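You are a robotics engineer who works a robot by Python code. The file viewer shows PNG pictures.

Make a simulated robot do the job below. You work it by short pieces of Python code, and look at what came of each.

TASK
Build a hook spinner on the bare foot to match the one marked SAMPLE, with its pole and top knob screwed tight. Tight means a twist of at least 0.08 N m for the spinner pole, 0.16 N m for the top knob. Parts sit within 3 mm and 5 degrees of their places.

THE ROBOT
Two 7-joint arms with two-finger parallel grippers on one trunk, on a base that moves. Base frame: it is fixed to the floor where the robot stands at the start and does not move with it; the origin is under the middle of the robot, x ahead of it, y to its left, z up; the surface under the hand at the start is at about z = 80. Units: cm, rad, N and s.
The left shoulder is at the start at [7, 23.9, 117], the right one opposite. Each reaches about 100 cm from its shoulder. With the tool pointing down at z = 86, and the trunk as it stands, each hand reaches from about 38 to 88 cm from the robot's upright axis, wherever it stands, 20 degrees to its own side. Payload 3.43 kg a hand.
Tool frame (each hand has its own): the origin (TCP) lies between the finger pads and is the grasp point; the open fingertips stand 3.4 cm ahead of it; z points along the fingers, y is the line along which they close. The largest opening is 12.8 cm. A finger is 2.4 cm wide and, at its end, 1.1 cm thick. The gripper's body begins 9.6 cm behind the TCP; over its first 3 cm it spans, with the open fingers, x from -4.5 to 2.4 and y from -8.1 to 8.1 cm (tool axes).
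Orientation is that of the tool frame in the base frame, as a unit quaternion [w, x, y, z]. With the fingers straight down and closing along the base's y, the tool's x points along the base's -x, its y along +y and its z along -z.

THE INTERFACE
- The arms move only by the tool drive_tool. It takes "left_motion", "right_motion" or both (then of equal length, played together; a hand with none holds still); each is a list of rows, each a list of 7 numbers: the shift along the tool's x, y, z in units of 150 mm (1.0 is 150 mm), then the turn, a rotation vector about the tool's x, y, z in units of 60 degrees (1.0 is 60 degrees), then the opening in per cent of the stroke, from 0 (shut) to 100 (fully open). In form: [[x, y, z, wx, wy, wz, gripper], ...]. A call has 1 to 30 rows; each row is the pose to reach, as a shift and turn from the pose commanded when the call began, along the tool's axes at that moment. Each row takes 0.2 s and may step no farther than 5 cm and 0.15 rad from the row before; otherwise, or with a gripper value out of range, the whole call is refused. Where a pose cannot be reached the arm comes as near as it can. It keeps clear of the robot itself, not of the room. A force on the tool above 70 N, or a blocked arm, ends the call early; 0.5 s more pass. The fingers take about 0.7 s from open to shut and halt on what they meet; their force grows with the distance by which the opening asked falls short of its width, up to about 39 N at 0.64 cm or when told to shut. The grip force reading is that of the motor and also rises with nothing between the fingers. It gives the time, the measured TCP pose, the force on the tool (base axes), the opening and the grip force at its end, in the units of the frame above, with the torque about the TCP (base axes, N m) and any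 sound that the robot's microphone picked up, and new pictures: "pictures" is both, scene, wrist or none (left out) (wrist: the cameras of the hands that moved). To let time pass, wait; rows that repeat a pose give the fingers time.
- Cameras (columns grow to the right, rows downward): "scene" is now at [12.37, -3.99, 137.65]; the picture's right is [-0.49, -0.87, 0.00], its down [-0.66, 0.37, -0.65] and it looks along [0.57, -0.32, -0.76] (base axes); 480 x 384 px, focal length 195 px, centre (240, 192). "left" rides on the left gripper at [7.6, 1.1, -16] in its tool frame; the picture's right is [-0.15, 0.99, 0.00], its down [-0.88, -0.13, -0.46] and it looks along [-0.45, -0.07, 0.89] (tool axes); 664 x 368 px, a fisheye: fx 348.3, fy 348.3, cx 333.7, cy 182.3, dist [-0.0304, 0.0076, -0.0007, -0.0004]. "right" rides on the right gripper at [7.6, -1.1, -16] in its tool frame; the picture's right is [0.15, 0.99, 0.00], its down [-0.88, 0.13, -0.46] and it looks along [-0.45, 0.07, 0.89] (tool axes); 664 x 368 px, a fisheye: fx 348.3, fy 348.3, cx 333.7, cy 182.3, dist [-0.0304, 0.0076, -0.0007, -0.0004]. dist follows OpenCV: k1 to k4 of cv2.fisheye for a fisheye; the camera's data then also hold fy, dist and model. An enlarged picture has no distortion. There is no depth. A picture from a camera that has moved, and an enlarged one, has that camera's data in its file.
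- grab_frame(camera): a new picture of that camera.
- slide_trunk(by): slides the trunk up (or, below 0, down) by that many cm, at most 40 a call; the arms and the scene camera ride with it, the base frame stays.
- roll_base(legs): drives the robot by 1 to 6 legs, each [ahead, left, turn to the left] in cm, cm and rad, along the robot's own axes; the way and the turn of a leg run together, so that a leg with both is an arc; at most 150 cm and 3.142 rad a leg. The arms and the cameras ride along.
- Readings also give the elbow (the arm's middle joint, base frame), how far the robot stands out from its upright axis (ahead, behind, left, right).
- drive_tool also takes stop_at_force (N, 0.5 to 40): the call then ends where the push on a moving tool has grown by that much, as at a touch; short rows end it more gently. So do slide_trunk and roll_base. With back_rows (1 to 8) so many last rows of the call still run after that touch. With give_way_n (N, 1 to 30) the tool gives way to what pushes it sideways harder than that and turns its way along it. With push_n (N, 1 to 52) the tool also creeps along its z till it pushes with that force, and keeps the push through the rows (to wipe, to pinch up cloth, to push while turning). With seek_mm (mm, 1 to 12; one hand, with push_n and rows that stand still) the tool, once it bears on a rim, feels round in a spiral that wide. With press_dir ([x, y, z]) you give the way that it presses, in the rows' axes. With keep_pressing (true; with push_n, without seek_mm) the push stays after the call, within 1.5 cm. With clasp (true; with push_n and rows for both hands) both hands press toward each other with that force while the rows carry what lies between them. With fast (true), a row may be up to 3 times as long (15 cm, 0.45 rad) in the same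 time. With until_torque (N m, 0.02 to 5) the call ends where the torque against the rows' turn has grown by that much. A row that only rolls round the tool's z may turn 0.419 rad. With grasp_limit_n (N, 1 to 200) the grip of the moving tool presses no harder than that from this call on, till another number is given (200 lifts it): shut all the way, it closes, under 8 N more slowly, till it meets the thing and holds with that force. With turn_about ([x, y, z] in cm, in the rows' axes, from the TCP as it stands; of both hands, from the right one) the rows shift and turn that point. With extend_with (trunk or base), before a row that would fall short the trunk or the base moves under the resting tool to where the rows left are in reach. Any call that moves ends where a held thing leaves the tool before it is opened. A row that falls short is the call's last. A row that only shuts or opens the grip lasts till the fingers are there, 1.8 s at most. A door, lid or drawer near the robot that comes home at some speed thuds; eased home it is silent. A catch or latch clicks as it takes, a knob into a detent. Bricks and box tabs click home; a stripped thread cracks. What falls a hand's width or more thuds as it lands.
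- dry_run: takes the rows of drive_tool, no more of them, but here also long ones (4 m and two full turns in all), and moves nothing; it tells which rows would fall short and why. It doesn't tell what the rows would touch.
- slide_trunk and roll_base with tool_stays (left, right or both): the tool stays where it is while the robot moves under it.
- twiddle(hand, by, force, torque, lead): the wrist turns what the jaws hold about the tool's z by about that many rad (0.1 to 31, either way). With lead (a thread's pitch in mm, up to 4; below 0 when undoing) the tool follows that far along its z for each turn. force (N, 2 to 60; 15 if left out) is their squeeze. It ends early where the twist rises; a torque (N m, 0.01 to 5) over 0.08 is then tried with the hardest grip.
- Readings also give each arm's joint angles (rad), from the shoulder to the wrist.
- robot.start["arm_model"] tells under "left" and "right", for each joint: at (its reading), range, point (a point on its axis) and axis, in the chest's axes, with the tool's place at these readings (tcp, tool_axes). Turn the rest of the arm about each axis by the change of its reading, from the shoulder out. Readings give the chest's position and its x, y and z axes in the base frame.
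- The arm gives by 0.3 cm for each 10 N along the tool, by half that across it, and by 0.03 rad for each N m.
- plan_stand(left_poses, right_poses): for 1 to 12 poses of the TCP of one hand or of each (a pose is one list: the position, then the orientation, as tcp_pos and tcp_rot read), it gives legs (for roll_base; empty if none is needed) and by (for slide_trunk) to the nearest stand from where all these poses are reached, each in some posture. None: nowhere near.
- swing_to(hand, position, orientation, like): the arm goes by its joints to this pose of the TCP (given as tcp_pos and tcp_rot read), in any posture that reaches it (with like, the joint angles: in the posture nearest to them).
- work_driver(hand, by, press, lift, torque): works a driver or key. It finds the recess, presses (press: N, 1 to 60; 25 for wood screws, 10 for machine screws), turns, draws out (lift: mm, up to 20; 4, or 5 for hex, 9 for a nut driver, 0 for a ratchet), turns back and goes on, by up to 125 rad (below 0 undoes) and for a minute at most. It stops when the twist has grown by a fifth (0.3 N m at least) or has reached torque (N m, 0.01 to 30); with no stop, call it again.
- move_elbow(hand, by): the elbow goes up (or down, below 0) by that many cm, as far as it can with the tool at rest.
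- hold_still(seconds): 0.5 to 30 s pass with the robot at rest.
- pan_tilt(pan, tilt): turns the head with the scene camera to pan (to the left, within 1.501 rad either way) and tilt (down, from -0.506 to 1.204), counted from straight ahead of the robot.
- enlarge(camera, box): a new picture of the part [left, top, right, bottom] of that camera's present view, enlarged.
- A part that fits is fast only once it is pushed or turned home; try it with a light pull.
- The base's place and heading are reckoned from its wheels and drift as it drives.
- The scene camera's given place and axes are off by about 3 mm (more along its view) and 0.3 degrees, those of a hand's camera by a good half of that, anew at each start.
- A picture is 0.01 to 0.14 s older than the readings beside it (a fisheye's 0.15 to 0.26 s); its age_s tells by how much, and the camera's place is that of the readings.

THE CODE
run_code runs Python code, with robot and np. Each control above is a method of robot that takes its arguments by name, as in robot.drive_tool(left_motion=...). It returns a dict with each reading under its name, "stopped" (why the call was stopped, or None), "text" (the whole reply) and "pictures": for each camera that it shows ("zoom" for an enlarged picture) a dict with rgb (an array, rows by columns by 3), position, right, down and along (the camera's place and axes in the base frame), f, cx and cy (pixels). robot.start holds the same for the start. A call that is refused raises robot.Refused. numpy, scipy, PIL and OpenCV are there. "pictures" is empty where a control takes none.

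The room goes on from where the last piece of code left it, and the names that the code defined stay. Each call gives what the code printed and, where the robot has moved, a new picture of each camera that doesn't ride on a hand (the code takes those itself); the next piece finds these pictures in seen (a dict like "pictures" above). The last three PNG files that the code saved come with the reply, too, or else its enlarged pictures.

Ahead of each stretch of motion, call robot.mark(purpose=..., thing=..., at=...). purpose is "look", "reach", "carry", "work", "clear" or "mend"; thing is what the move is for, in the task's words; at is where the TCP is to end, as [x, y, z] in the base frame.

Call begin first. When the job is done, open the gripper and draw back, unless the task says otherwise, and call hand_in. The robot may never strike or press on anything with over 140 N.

Request:
begin()

```text
The code runs in /workdir/runs/start0.
time_s: 0.0
left_tcp_pos: [73.12, 7.11, 108.71]
left_tcp_rot: [-0.001, -0.001, 1.0, 0.0]
left_wrist_force: [-0.8, -0.1, -0.6]
left_wrist_torque: [-0.04, 0.0, 0.01]
left_grip_width: 12.81
left_grip_force: 0.0
left_joint angles: [1.576, 0.161, -1.056, 1.059, 1.304, -2.016, 0.84]
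left_elbow: [49.6, 28.12, 118.74]
right_tcp_pos: [52.26, -40.42, 109.66]
right_tcp_rot: [-0.001, 0.0, 1.0, 0.0]
right_wrist_force: [-0.7, -0.7, -0.4]
right_wrist_torque: [0.0, -0.02, -0.01]
right_grip_width: 12.79
right_grip_force: 0.0
right_joint angles: [-0.471, 2.269, 0.469, 1.904, 2.128, -1.286, 0.579]
right_elbow: [22.37, -55.63, 141.36]
trunk travel left (down, up): [-65.0, 29.0]
robot x, y, heading: [0.05, -0.08, -0.003]
stands out: [78.9, 29.9, 36.6, 64.9]
chest position: [0.37, -0.16, 116.98]
chest axes: [[1.0, 0.0, -0.0043], [0.0, 1.0, 0.0014], [0.0043, -0.0014, 1.0]]
head pan, tilt: [-0.51, 0.859]
at 0 s; pictures: scene
```

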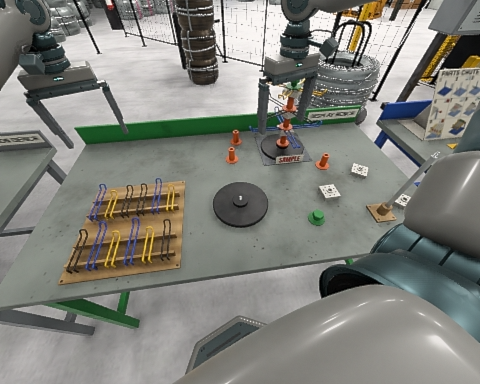

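```python
import numpy as np, cv2
from PIL import Image
print(robot.start.keys())
print(robot.start['arm_model'])
def sv(p,name,scale=1):
    im=Image.fromarray(p['rgb'])
    if scale!=1: im=im.resize((int(im.width*scale),int(im.height*scale)),Image.LANCZOS)
    im.save(name)
def info(p):
    return {k:v for k,v in p.items() if k!='rgb'}
z1=robot.enlarge(camera='scene',box=[240,70,340,170])['pictures']['zoom']; sv(z1,'a.png'); print(info(z1), z1['rgb'].shape)
z2=robot.enlarge(camera='scene',box=[50,165,200,290])['pictures']['zoom']; sv(z2,'b.png')
z3=robot.enlarge(camera='scene',box=[200,110,420,250])['pictures']['zoom']; sv(z3,'c.png')
```

```text
dict_keys(['stopped', 'text', 'time_s', 'left_tcp_pos', 'left_tcp_rot', 'left_wrist_force', 'left_wrist_torque', 'left_grip_width', 'left_grip_force', 'left_joint angles', 'left_elbow', 'right_tcp_pos', 'right_tcp_rot', 'right_wrist_force', 'right_wrist_torque', 'right_grip_width', 'right_grip_force', 'right_joint angles', 'right_elbow', 'trunk travel left (down, up)', 'robot x, y, heading', 'stands out', 'chest position', 'chest axes', 'head pan, tilt', 'pictures', 'arm_model'])
{'left': {'at': [1.57673, 0.16074, -1.05645, 1.05976, 1.30341, -2.01586, 0.83881], 'range': [[-1.15192, 2.96706], [-0.40143, 2.56563], [-2.56563, 2.56563], [0.03491, 2.51327], [-2.86234, 2.86234], [-2.00713, 2.00713], [-3.00197, 3.00197]], 'point': [[6.5, 16.49, 0.04], [6.5, 24.11, 0.03], [19.19, 26.16, 0.16], [49.22, 28.16, 2.07], [58.28, 22.76, 6.0], [72.01, 7.41, 15.99], [72.05, 7.4, 10.49]], 'axis': [[0.0, -1.0, 0.0014], [-0.0102, 0.0014, 0.9999], [-0.9871, -0.1601, -0.0098], [0.0876, -0.4868, -0.8691], [-0.5999, 0.6708, -0.4362], [-0.7439, -0.6683, -0.0046], [-0.0077, 0.0016, 1.0]], 'slides': [False, False, False, False, False, False, False], 'tcp':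 [72.19, 7.37, -7.61], 'tool_axes': [[-1.0, 0.0, -0.0077], [0.0001, 1.0, -0.0016], [0.0077, -0.0016, -1.0]]}, 'right': {'at': [-0.47159, 2.2684, 0.4688, 1.90433, 2.12686, -1.28543, 0.57927], 'range': [[-1.15192, 2.96706], [-0.40143, 2.56563], [-2.56563, 2.56563], [0.03491, 2.51327], [-2.86234, 2.86234], [-2.00713, 2.00713], [-3.00197, 3.00197]], 'point': [[6.5, -16.17, 0.09], [6.5, -23.78, 0.1], [10.22, -33.62, 7.48], [22.01, -55.63, 24.41], [32.59, -52.03, 23.11], [51.02, -40.02, 16.78], [51.06, -40.03, 11.28]], 'axis': [[0.0, -1.0, 0.0014], [-0.8928, 0.0006, 0.4505], [0.2894, -0.7656, 0.5746], [-0.0953, 0.5742, 0.8131], [0.8052, 0.5247, -0.2762], [0.5474, -0.8369, 0.006], [0.0079, -0.002, -1.0]], 'slides': [False, False, False, False, False, False, False], 'tcp': [51.21, -40.07, -6.81], 'tool_axes': [[-1.0, 0.0, -0.0079], [0.0, 1.0, -0.002], [0.0079, -0.002, -1.0]]}}
{'position': array([ 12.37,  -3.99, 137.65]), 'right': array([-0.4882, -0.8727,  0.0009]), 'down': array([-0.6633,  0.3704, -0.6503]), 'along': array([ 0.5672, -0.3181, -0.7597]), 'f': 749.3, 'cx': 48.0, 'cy': 468.5, 'age_s': 0.039} (384, 480, 3)
at 0 s; pictures: a.png, b.png, c.png
```

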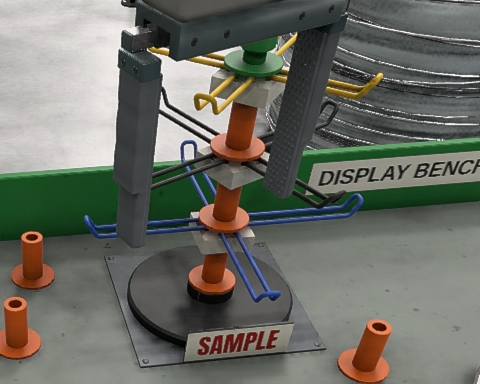

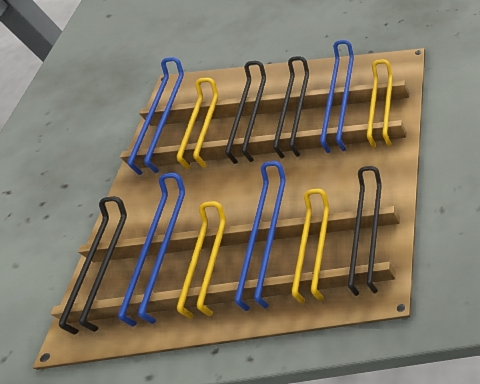

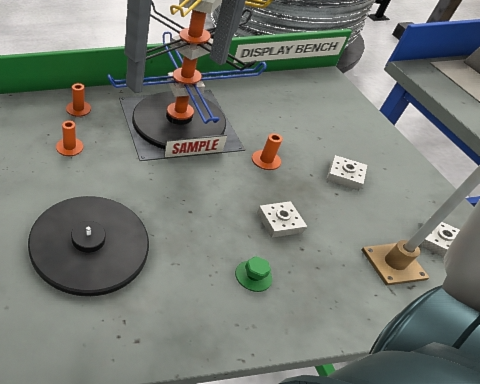

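```python
def zoom(cam,box,name=None,scale=1):
    p=robot.enlarge(camera=cam,box=box)['pictures']['zoom']
    if name: sv(p,name,scale)
    return p
def grab(cam,name=None,scale=1):
    p=robot.grab_frame(camera=cam)['pictures'][cam]
    if name: sv(p,name,scale)
    return p
pl=grab('left','a.png',1.5); pr=grab('right','b.png',1.5)
print(info(pl),info(pr))
z=zoom('scene',[345,140,465,236],'c.png',2)
```

```text
{'position': array([ 65.65,   8.2 , 124.61]), 'right': array([0.1475, 0.9891, 0.0015]), 'down': array([ 0.8805, -0.132 ,  0.4553]), 'along': array([ 0.4505, -0.0657, -0.8904]), 'f': 348.3, 'cx': 333.7, 'cy': 182.3, 'fy': 348.3, 'dist': array([-0.0304,  0.0076, -0.0007, -0.0004]), 'model': 'fisheye', 'age_s': 0.222} {'position': array([ 44.67, -41.45, 125.45]), 'right': array([-1.474e-01,  9.891e-01,  2.000e-04]), 'down': array([0.8806, 0.1311, 0.4553]), 'along': array([ 0.4503,  0.0673, -0.8904]), 'f': 348.3, 'cx': 333.7, 'cy': 182.3, 'fy': 348.3, 'dist': array([-0.0304,  0.0076, -0.0007, -0.0004]), 'model': 'fisheye', 'age_s': 0.196}
at 0 s; pictures: a.png, b.png, c.png
```

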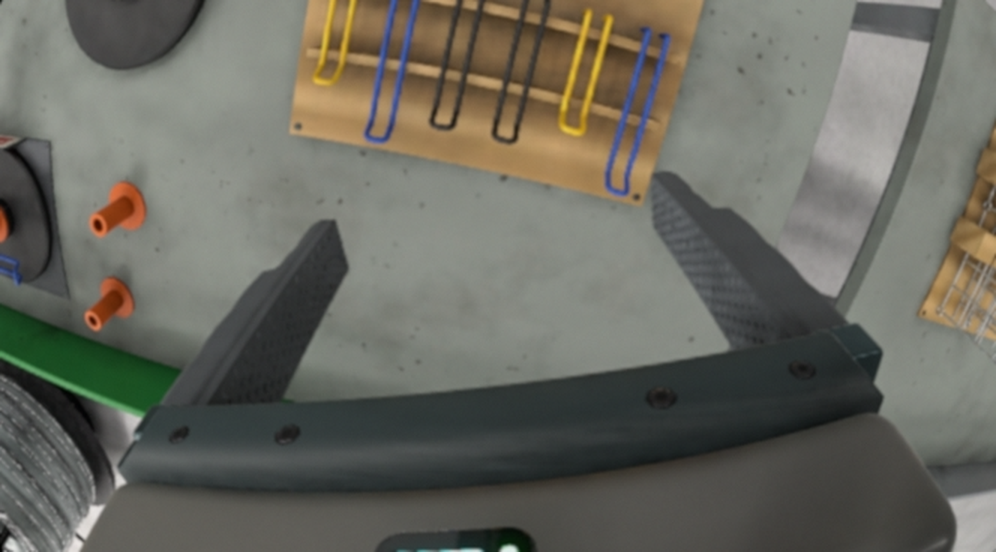

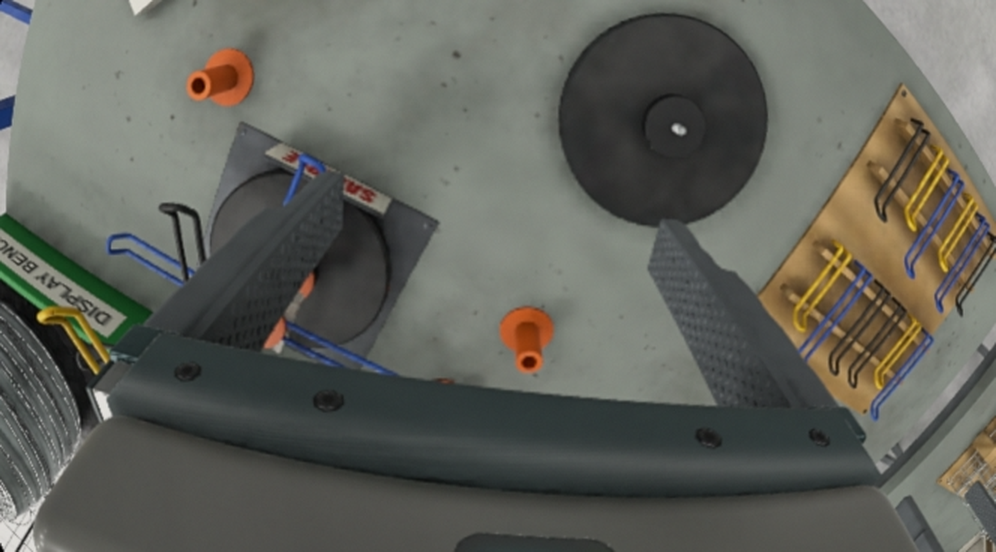

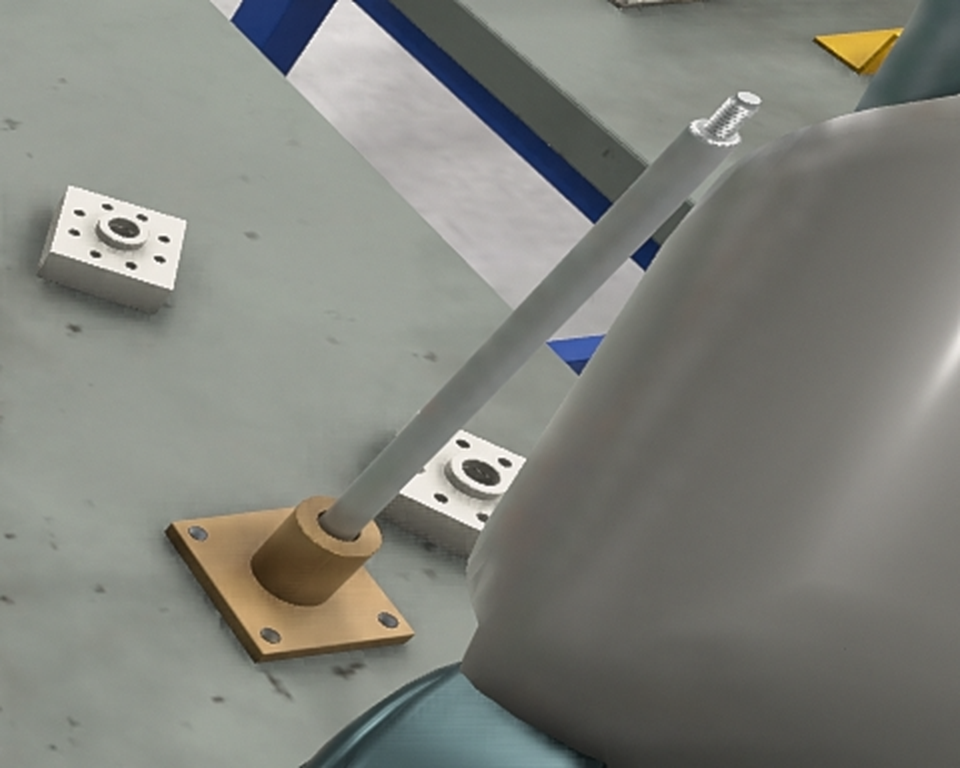

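```python
z=zoom('scene',[252,72,332,136],'a.png',2.5)
z=zoom('scene',[245,110,325,174],'b.png',2.5)
z=zoom('scene',[295,170,375,234],'c.png',2.5)
```

```text
at 0 s; pictures: a.png, b.png, c.png
```

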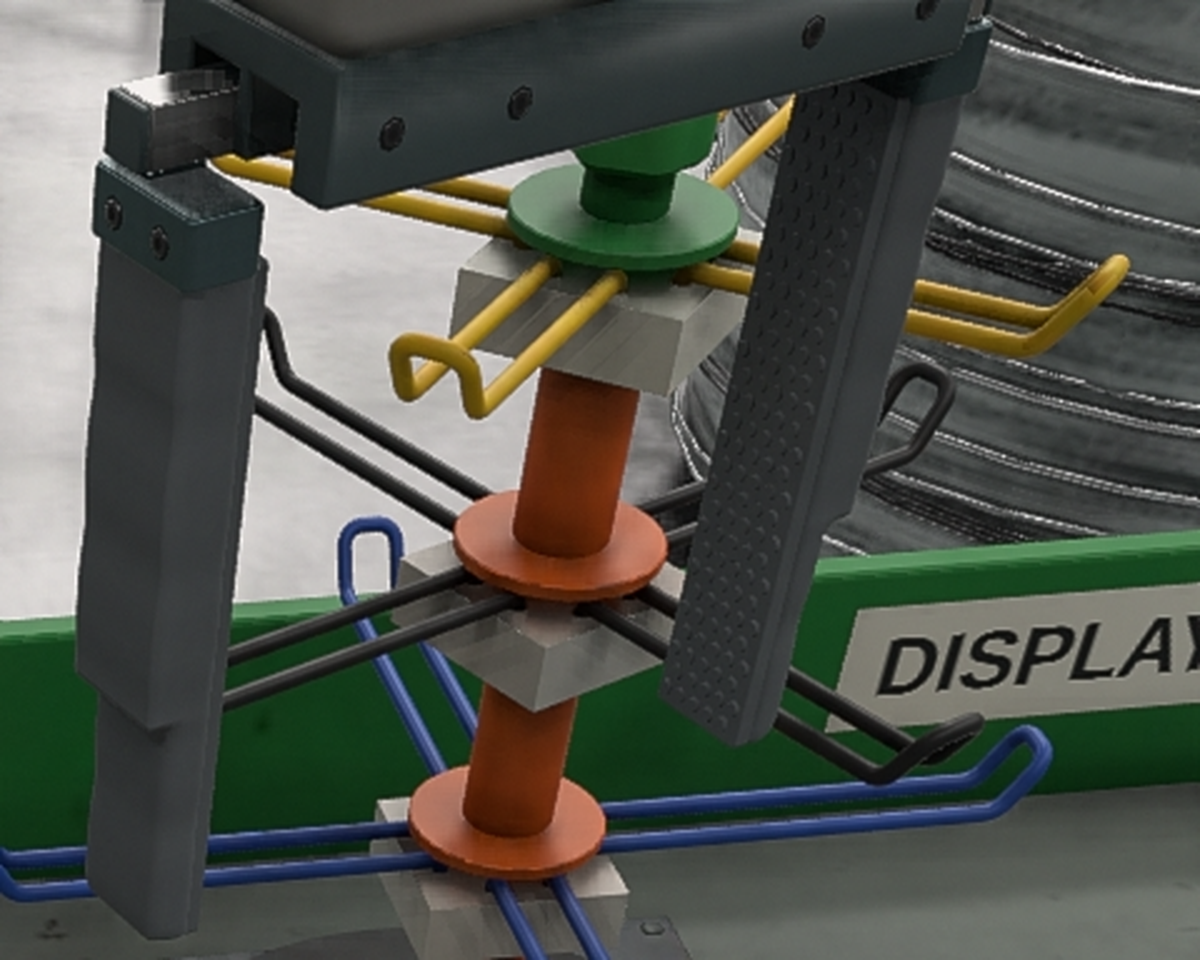

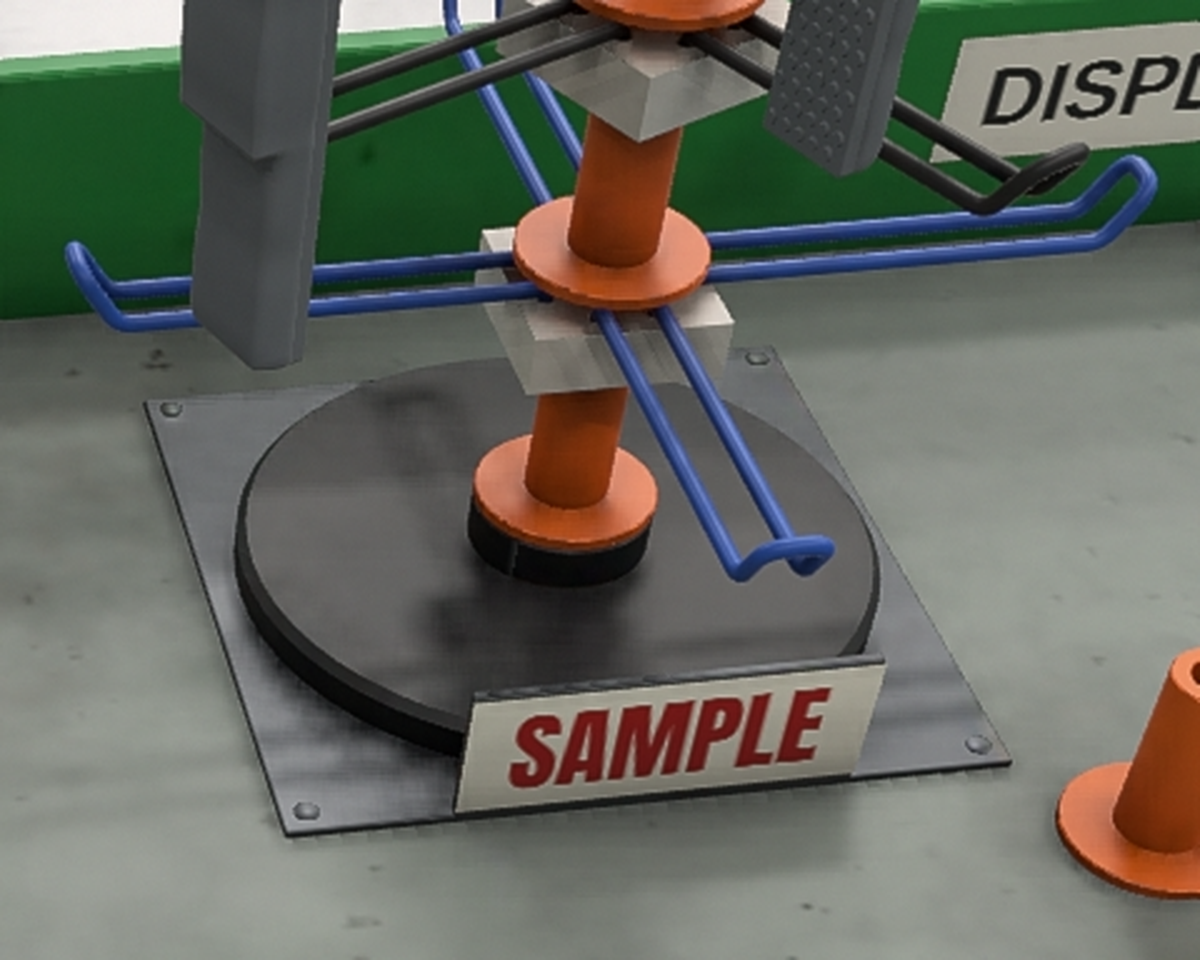

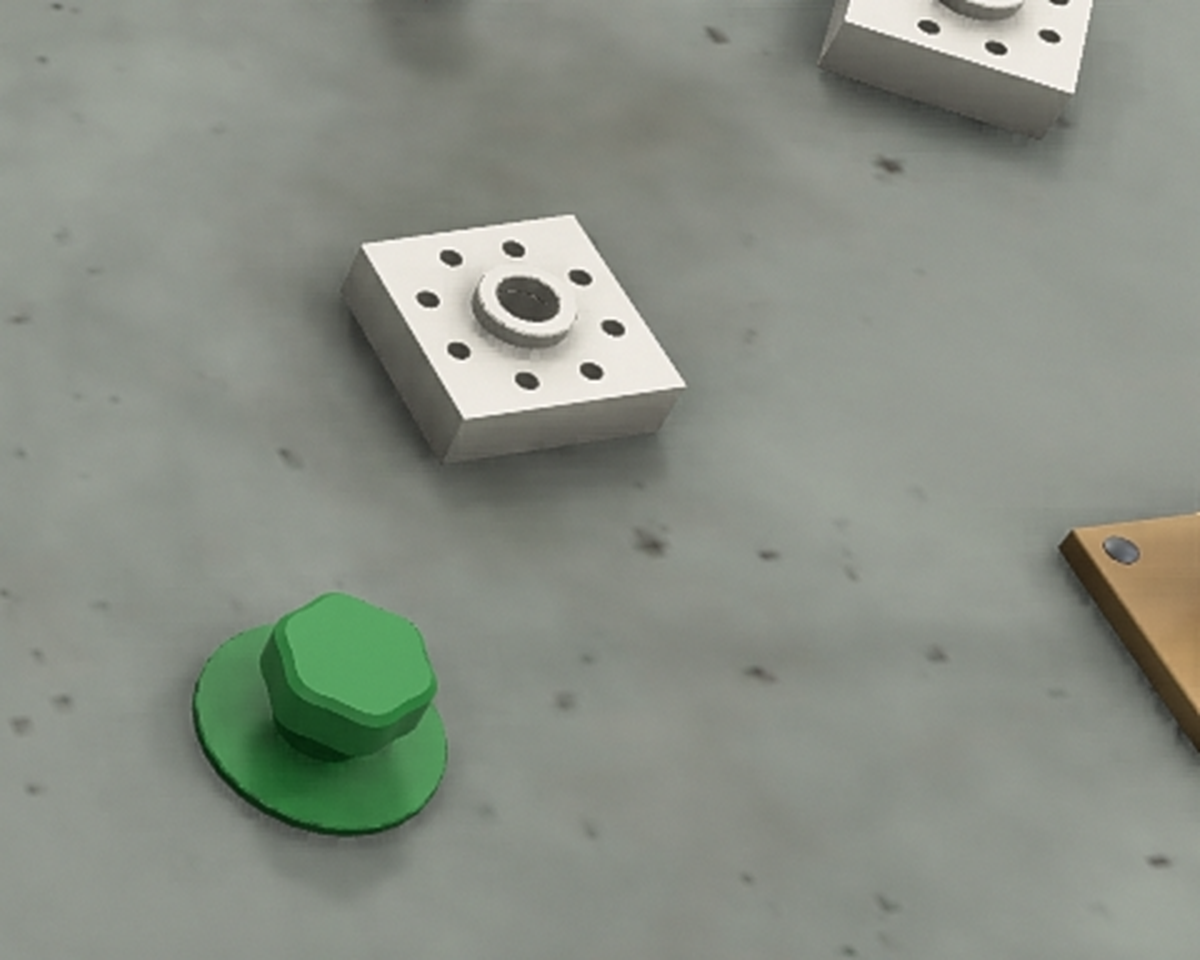

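```python
import pickle
def ray(p,u,v):
    if p.get('model')=='fisheye':
        K=np.array([[p['f'],0,p['cx']],[0,p['fy'],p['cy']],[0,0,1.]])
        xy=cv2.fisheye.undistortPoints(np.array([[[u,v]]],float),K,np.array(p['dist'],float)).ravel()
    else: xy=[(u-p['cx'])/p['f'],(v-p['cy'])/p['f']]
    d=np.array(p['along'])+xy[0]*np.array(p['right'])+xy[1]*np.array(p['down'])
    return np.array(p['position'],float),d/np.linalg.norm(d)
def onz(p,u,v,z,s=1):
    o,d=ray(p,(u+.5)/s-.5 if s!=1 else u,(v+.5)/s-.5 if s!=1 else v); return o+d*(z-o[2])/d[2]
def proj(p,X):
    X=np.atleast_2d(np.array(X,float))-np.array(p['position'])
    c=np.stack([X@p['right'],X@p['down'],X@p['along']],1)
    if p.get('model')=='fisheye':
        r=np.hypot(c[:,0],c[:,1]); th=np.arctan2(r,c[:,2]); k=p['dist']
        td=th*(1+k[0]*th**2+k[1]*th**4+k[2]*th**6+k[3]*th**8)
        return np.stack([p['cx']+p['f']*td*c[:,0]/r,p['cy']+p['fy']*td*c[:,1]/r],1)
    return np.stack([p['cx']+p['f']*c[:,0]/c[:,2],p['cy']+p['f']*c[:,1]/c[:,2]],1)
def tri(*obs):
    A=np.zeros((3,3));b=np.zeros(3);R=[]
    for p,u,v in obs:
        o,d=ray(p,u,v); M=np.eye(3)-np.outer(d,d); A+=M;b+=M@o;R.append((o,M))
    X=np.linalg.solve(A,b)
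    return X,[float(np.linalg.norm(M@(X-o))) for o,M in R]
np.set_printoptions(precision=3,suppress=True)
S_foot=zoom('scene',[200,171,280,235],'a.png',2)
R_foot=zoom('right',[362,0,522,160],'b.png',2)
print(info(R_foot),R_foot['rgb'].shape)
L_hooks=zoom('left',[185,0,485,150],'c.png',2)
print(info(L_hooks),L_hooks['rgb'].shape)
```

```text
{'position': array([ 44.67, -41.45, 125.45]), 'right': array([-0.147,  0.989,  0.   ]), 'down': array([0.881, 0.131, 0.455]), 'along': array([ 0.45 ,  0.067, -0.89 ]), 'f': 1094.4, 'cx': -89.7, 'cy': 731.8, 'age_s': 0.196} (664, 664, 3)
{'position': array([ 65.65,   8.2 , 124.61]), 'right': array([0.147, 0.989, 0.002]), 'down': array([ 0.88 , -0.132,  0.455]), 'along': array([ 0.451, -0.066, -0.89 ]), 'f': 637.6, 'cx': 328.6, 'cy': 563.4, 'age_s': 0.222} (664, 664, 3)
at 0 s; pictures: a.png, b.png, c.png
```

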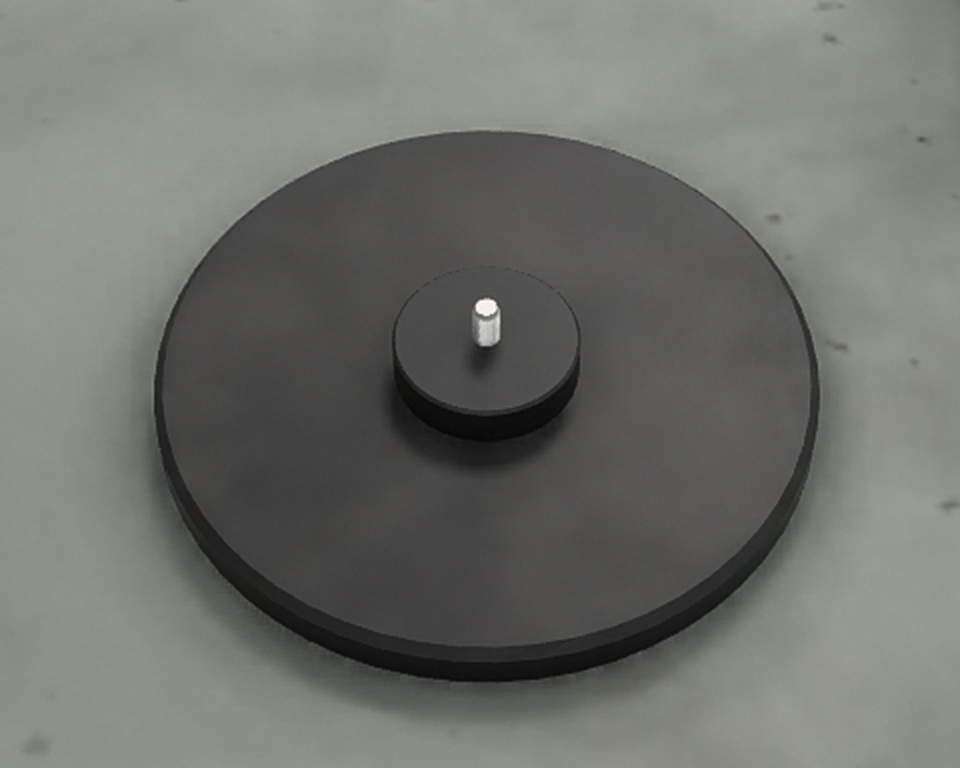

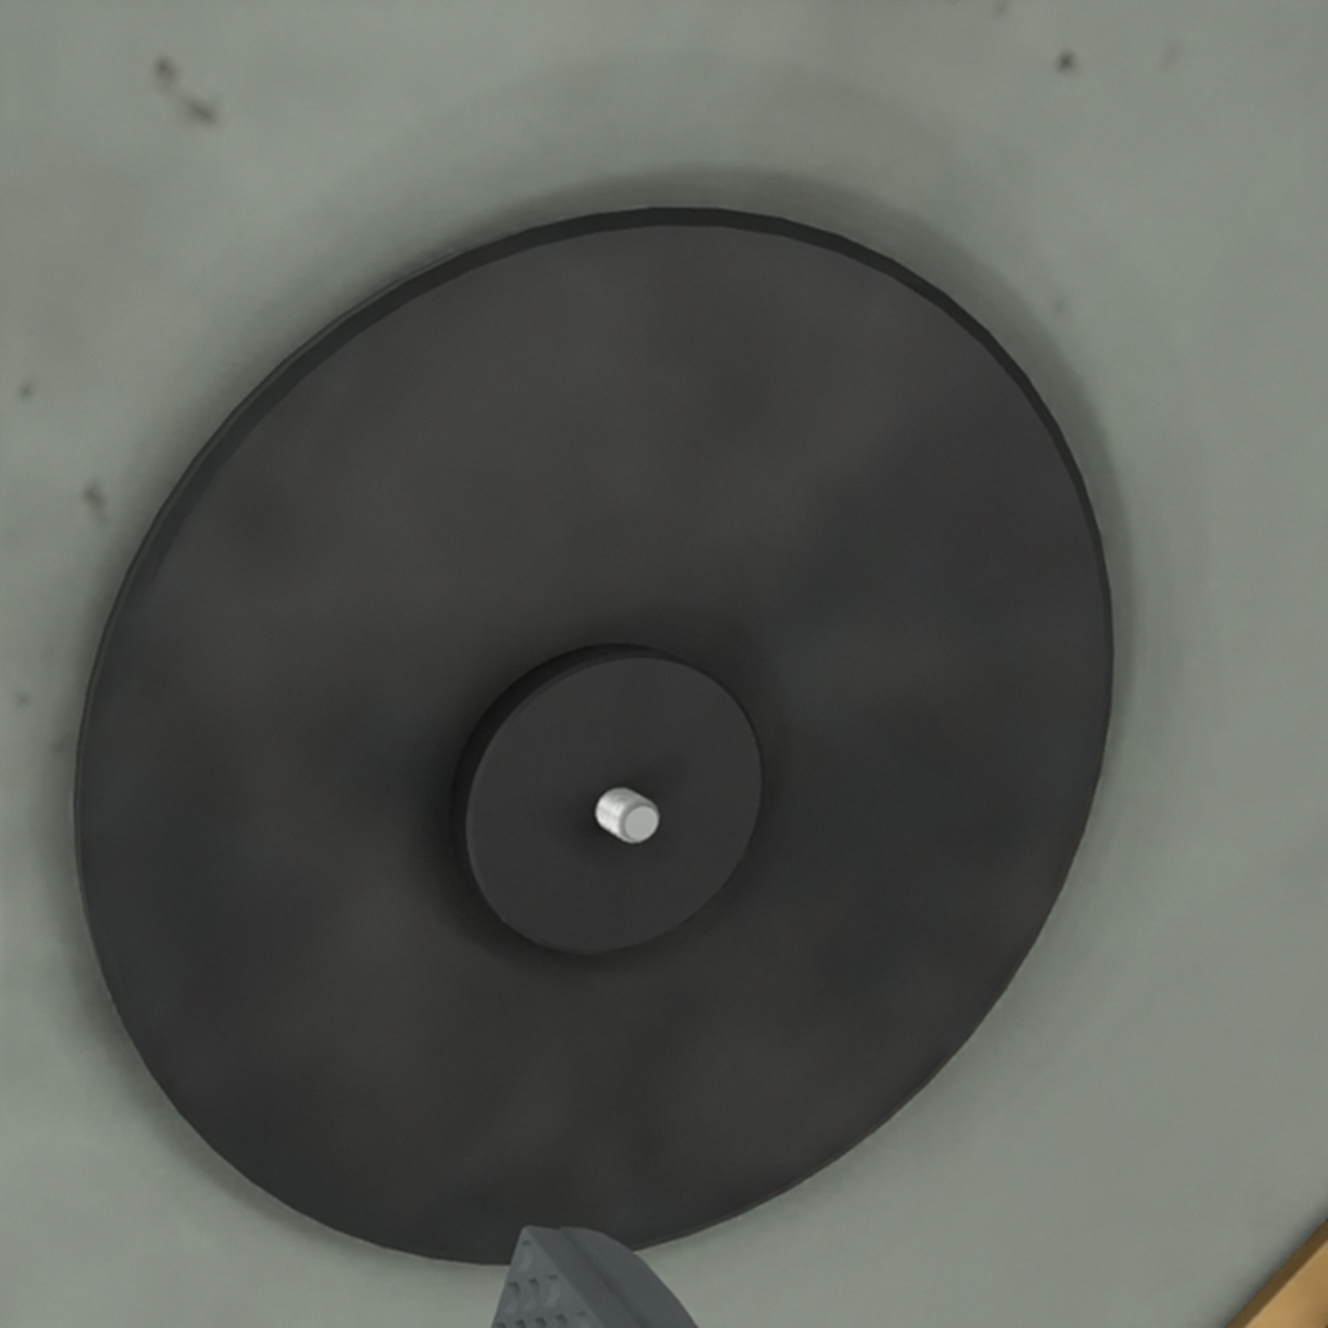

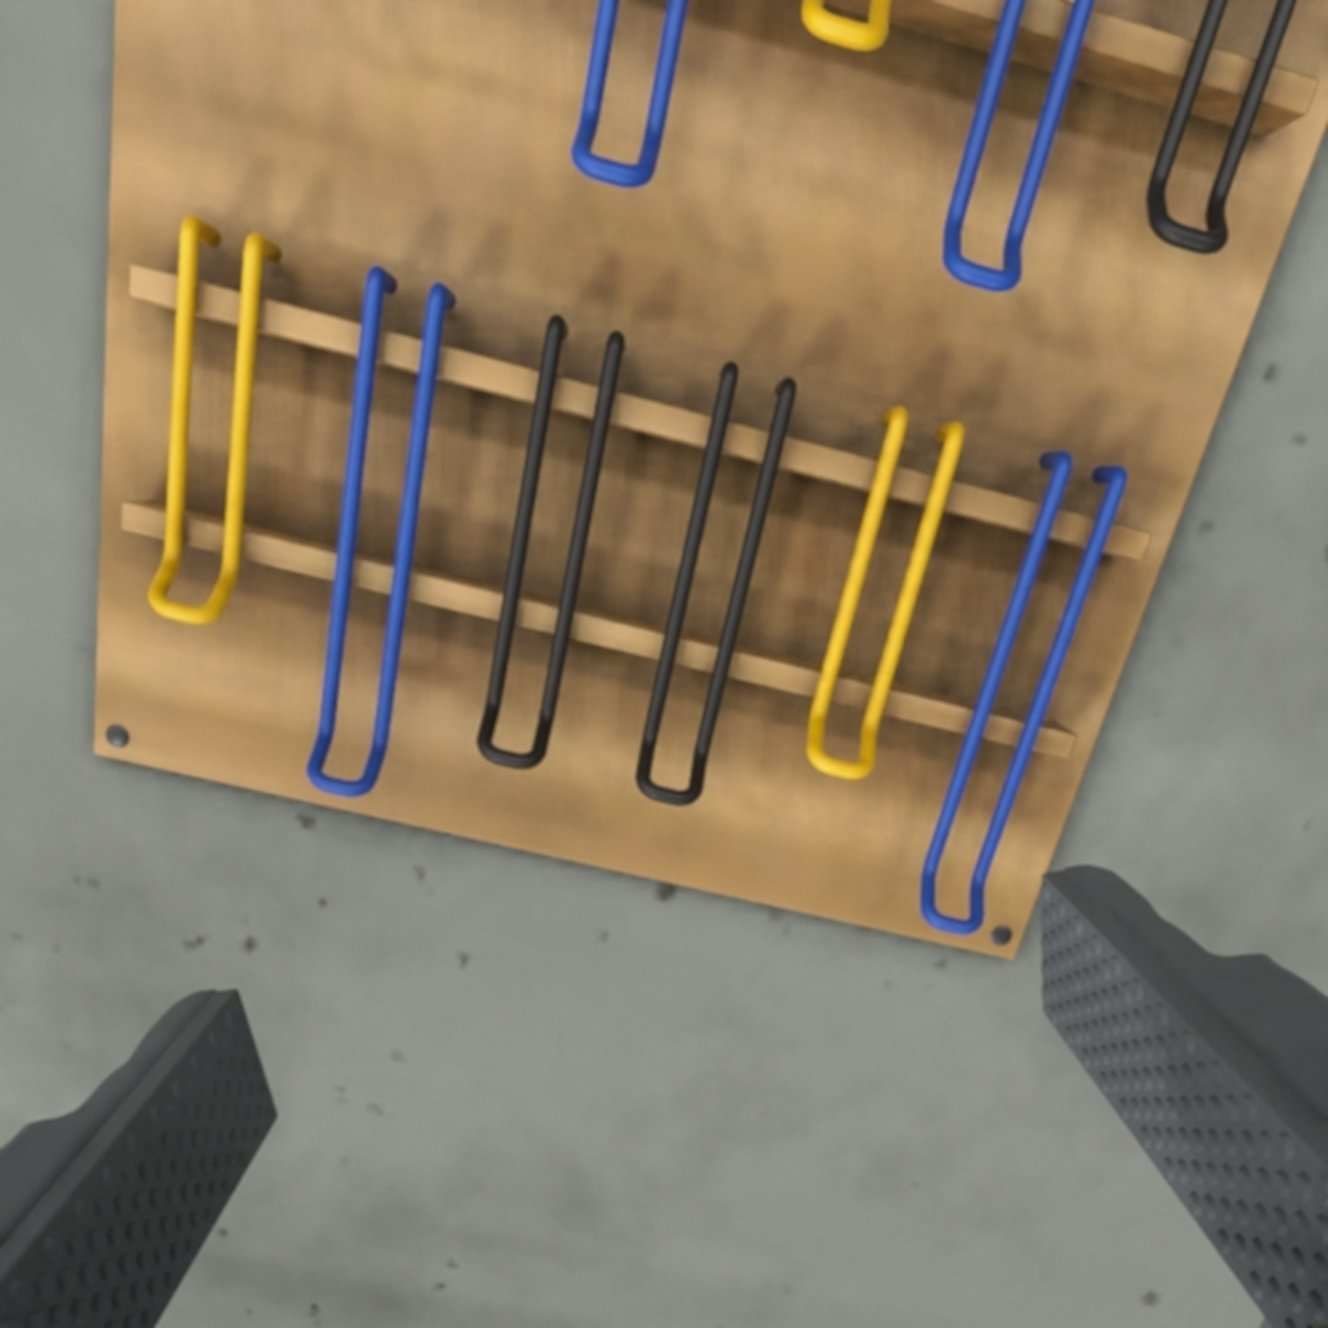

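```python
def O(p,u,v,s=2): return (p,(u+.5)/s-.5,(v+.5)/s-.5)
print('stud top',tri(O(S_foot,486,306),O(R_foot,640,821)))
S_h1=zoom('scene',[80,168,190,230],'a.png',2.5)
S_h2=zoom('scene',[55,212,190,290],'b.png',2.5)
R_h=zoom('right',[500,50,664,290],'c.png',2)
```

```text
stud top (array([ 50.179, -25.434,  84.418]), [0.05294851763677179, 0.05294851763676491])
at 0 s; pictures: a.png, b.png, c.png
```

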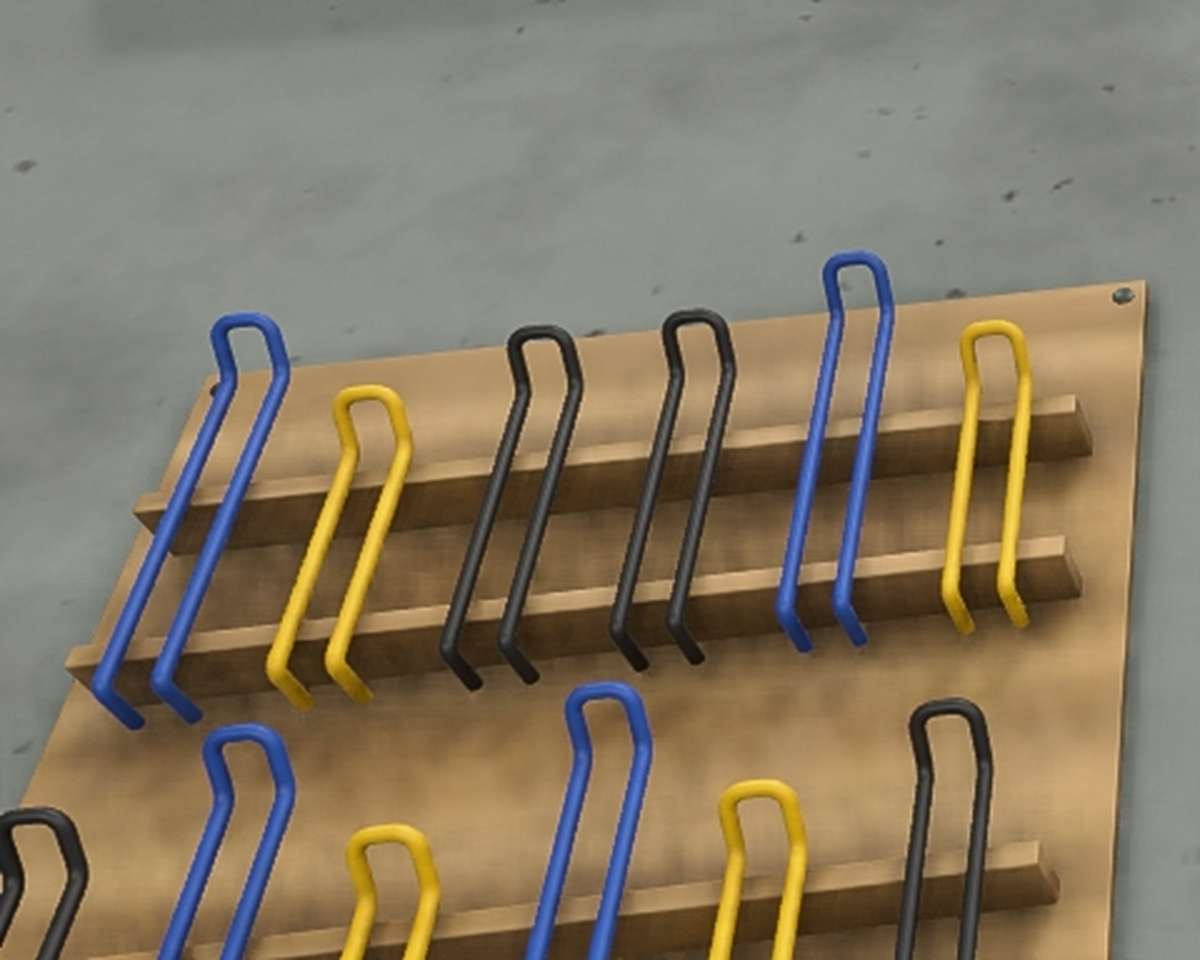

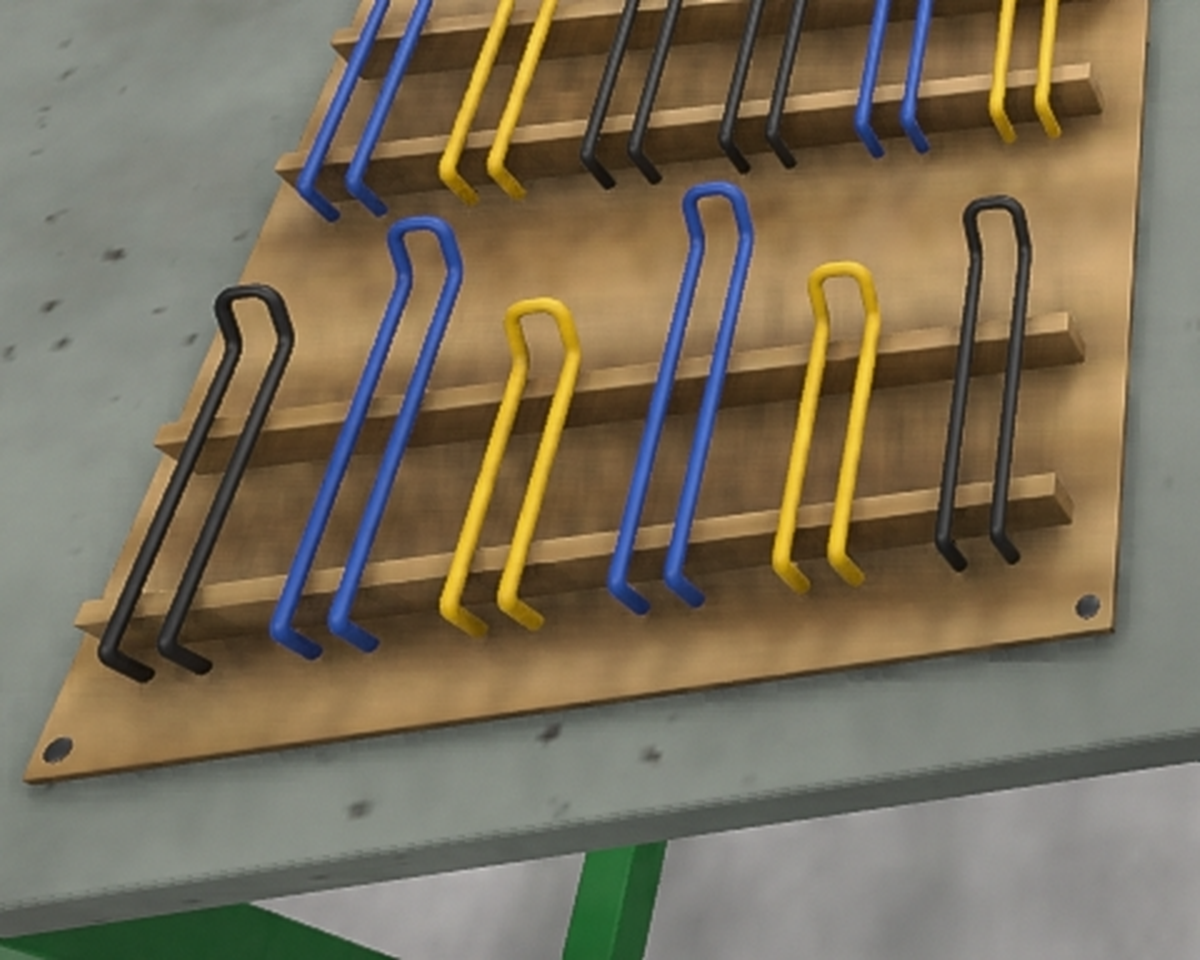

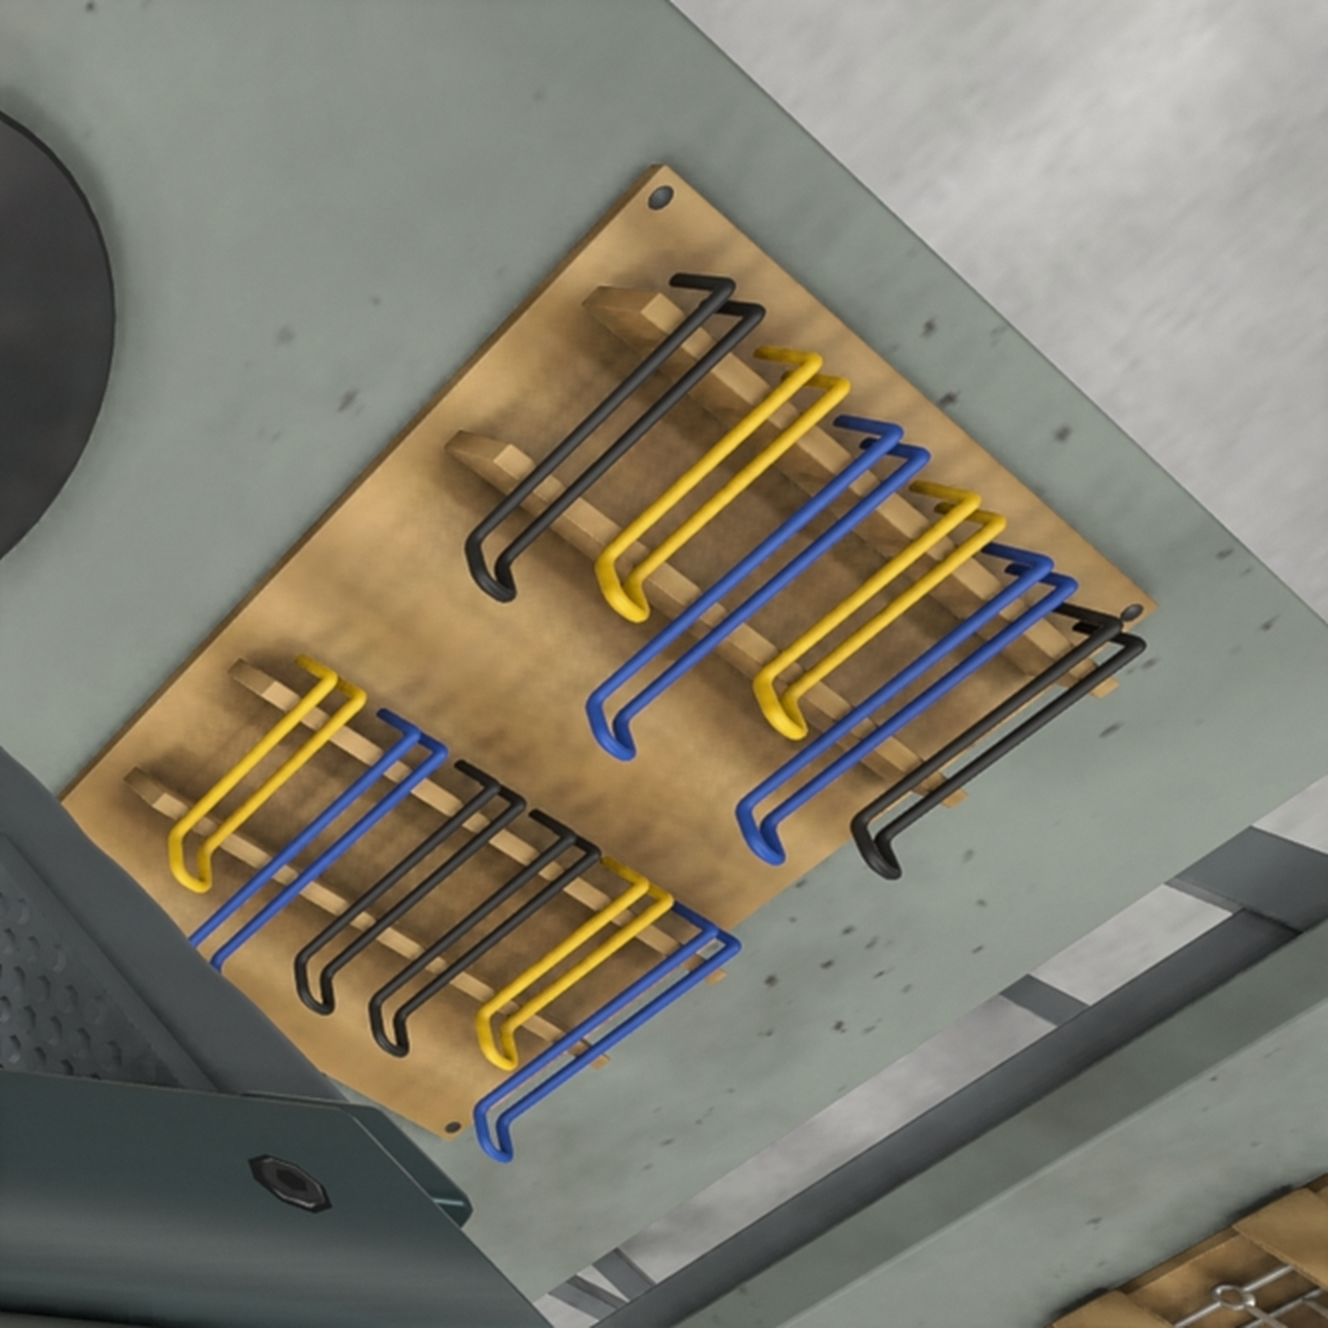

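```python
for b in ([185,-120,485,60],[200,0,520,30]):
    try:
        L_h2=zoom('left',b,'a.png',2); print(b,info(L_h2)); break
    except Exception as e: print(b,e)
R_parts=zoom('right',[0,0,200,130],'b.png',2); print(info(R_parts))
L_left=zoom('left',[0,0,160,240],'c.png',2); print(info(L_left))
```

```text
[185, -120, 485, 60] -120 is not a number from 0 to 368
[200, 0, 520, 30] {'position': array([ 65.65,   8.2 , 124.61]), 'right': array([0.147, 0.989, 0.002]), 'down': array([ 0.88 , -0.132,  0.455]), 'along': array([ 0.451, -0.066, -0.89 ]), 'f': 585.1, 'cx': 266.5, 'cy': 664.1, 'age_s': 0.222}
{'position': array([ 44.67, -41.45, 125.45]), 'right': array([-0.147,  0.989,  0.   ]), 'down': array([0.881, 0.131, 0.455]), 'along': array([ 0.45 ,  0.067, -0.89 ]), 'f': 334.6, 'cx': 717.4, 'cy': 717.4, 'age_s': 0.196}
{'position': array([ 65.65,   8.2 , 124.61]), 'right': array([0.147, 0.989, 0.002]), 'down': array([ 0.88 , -0.132,  0.455]), 'along': array([ 0.451, -0.066, -0.89 ]), 'f': 275.8, 'cx': 591.3, 'cy': 591.3, 'age_s': 0.222}
at 0 s; pictures: a.png, b.png, c.png
```

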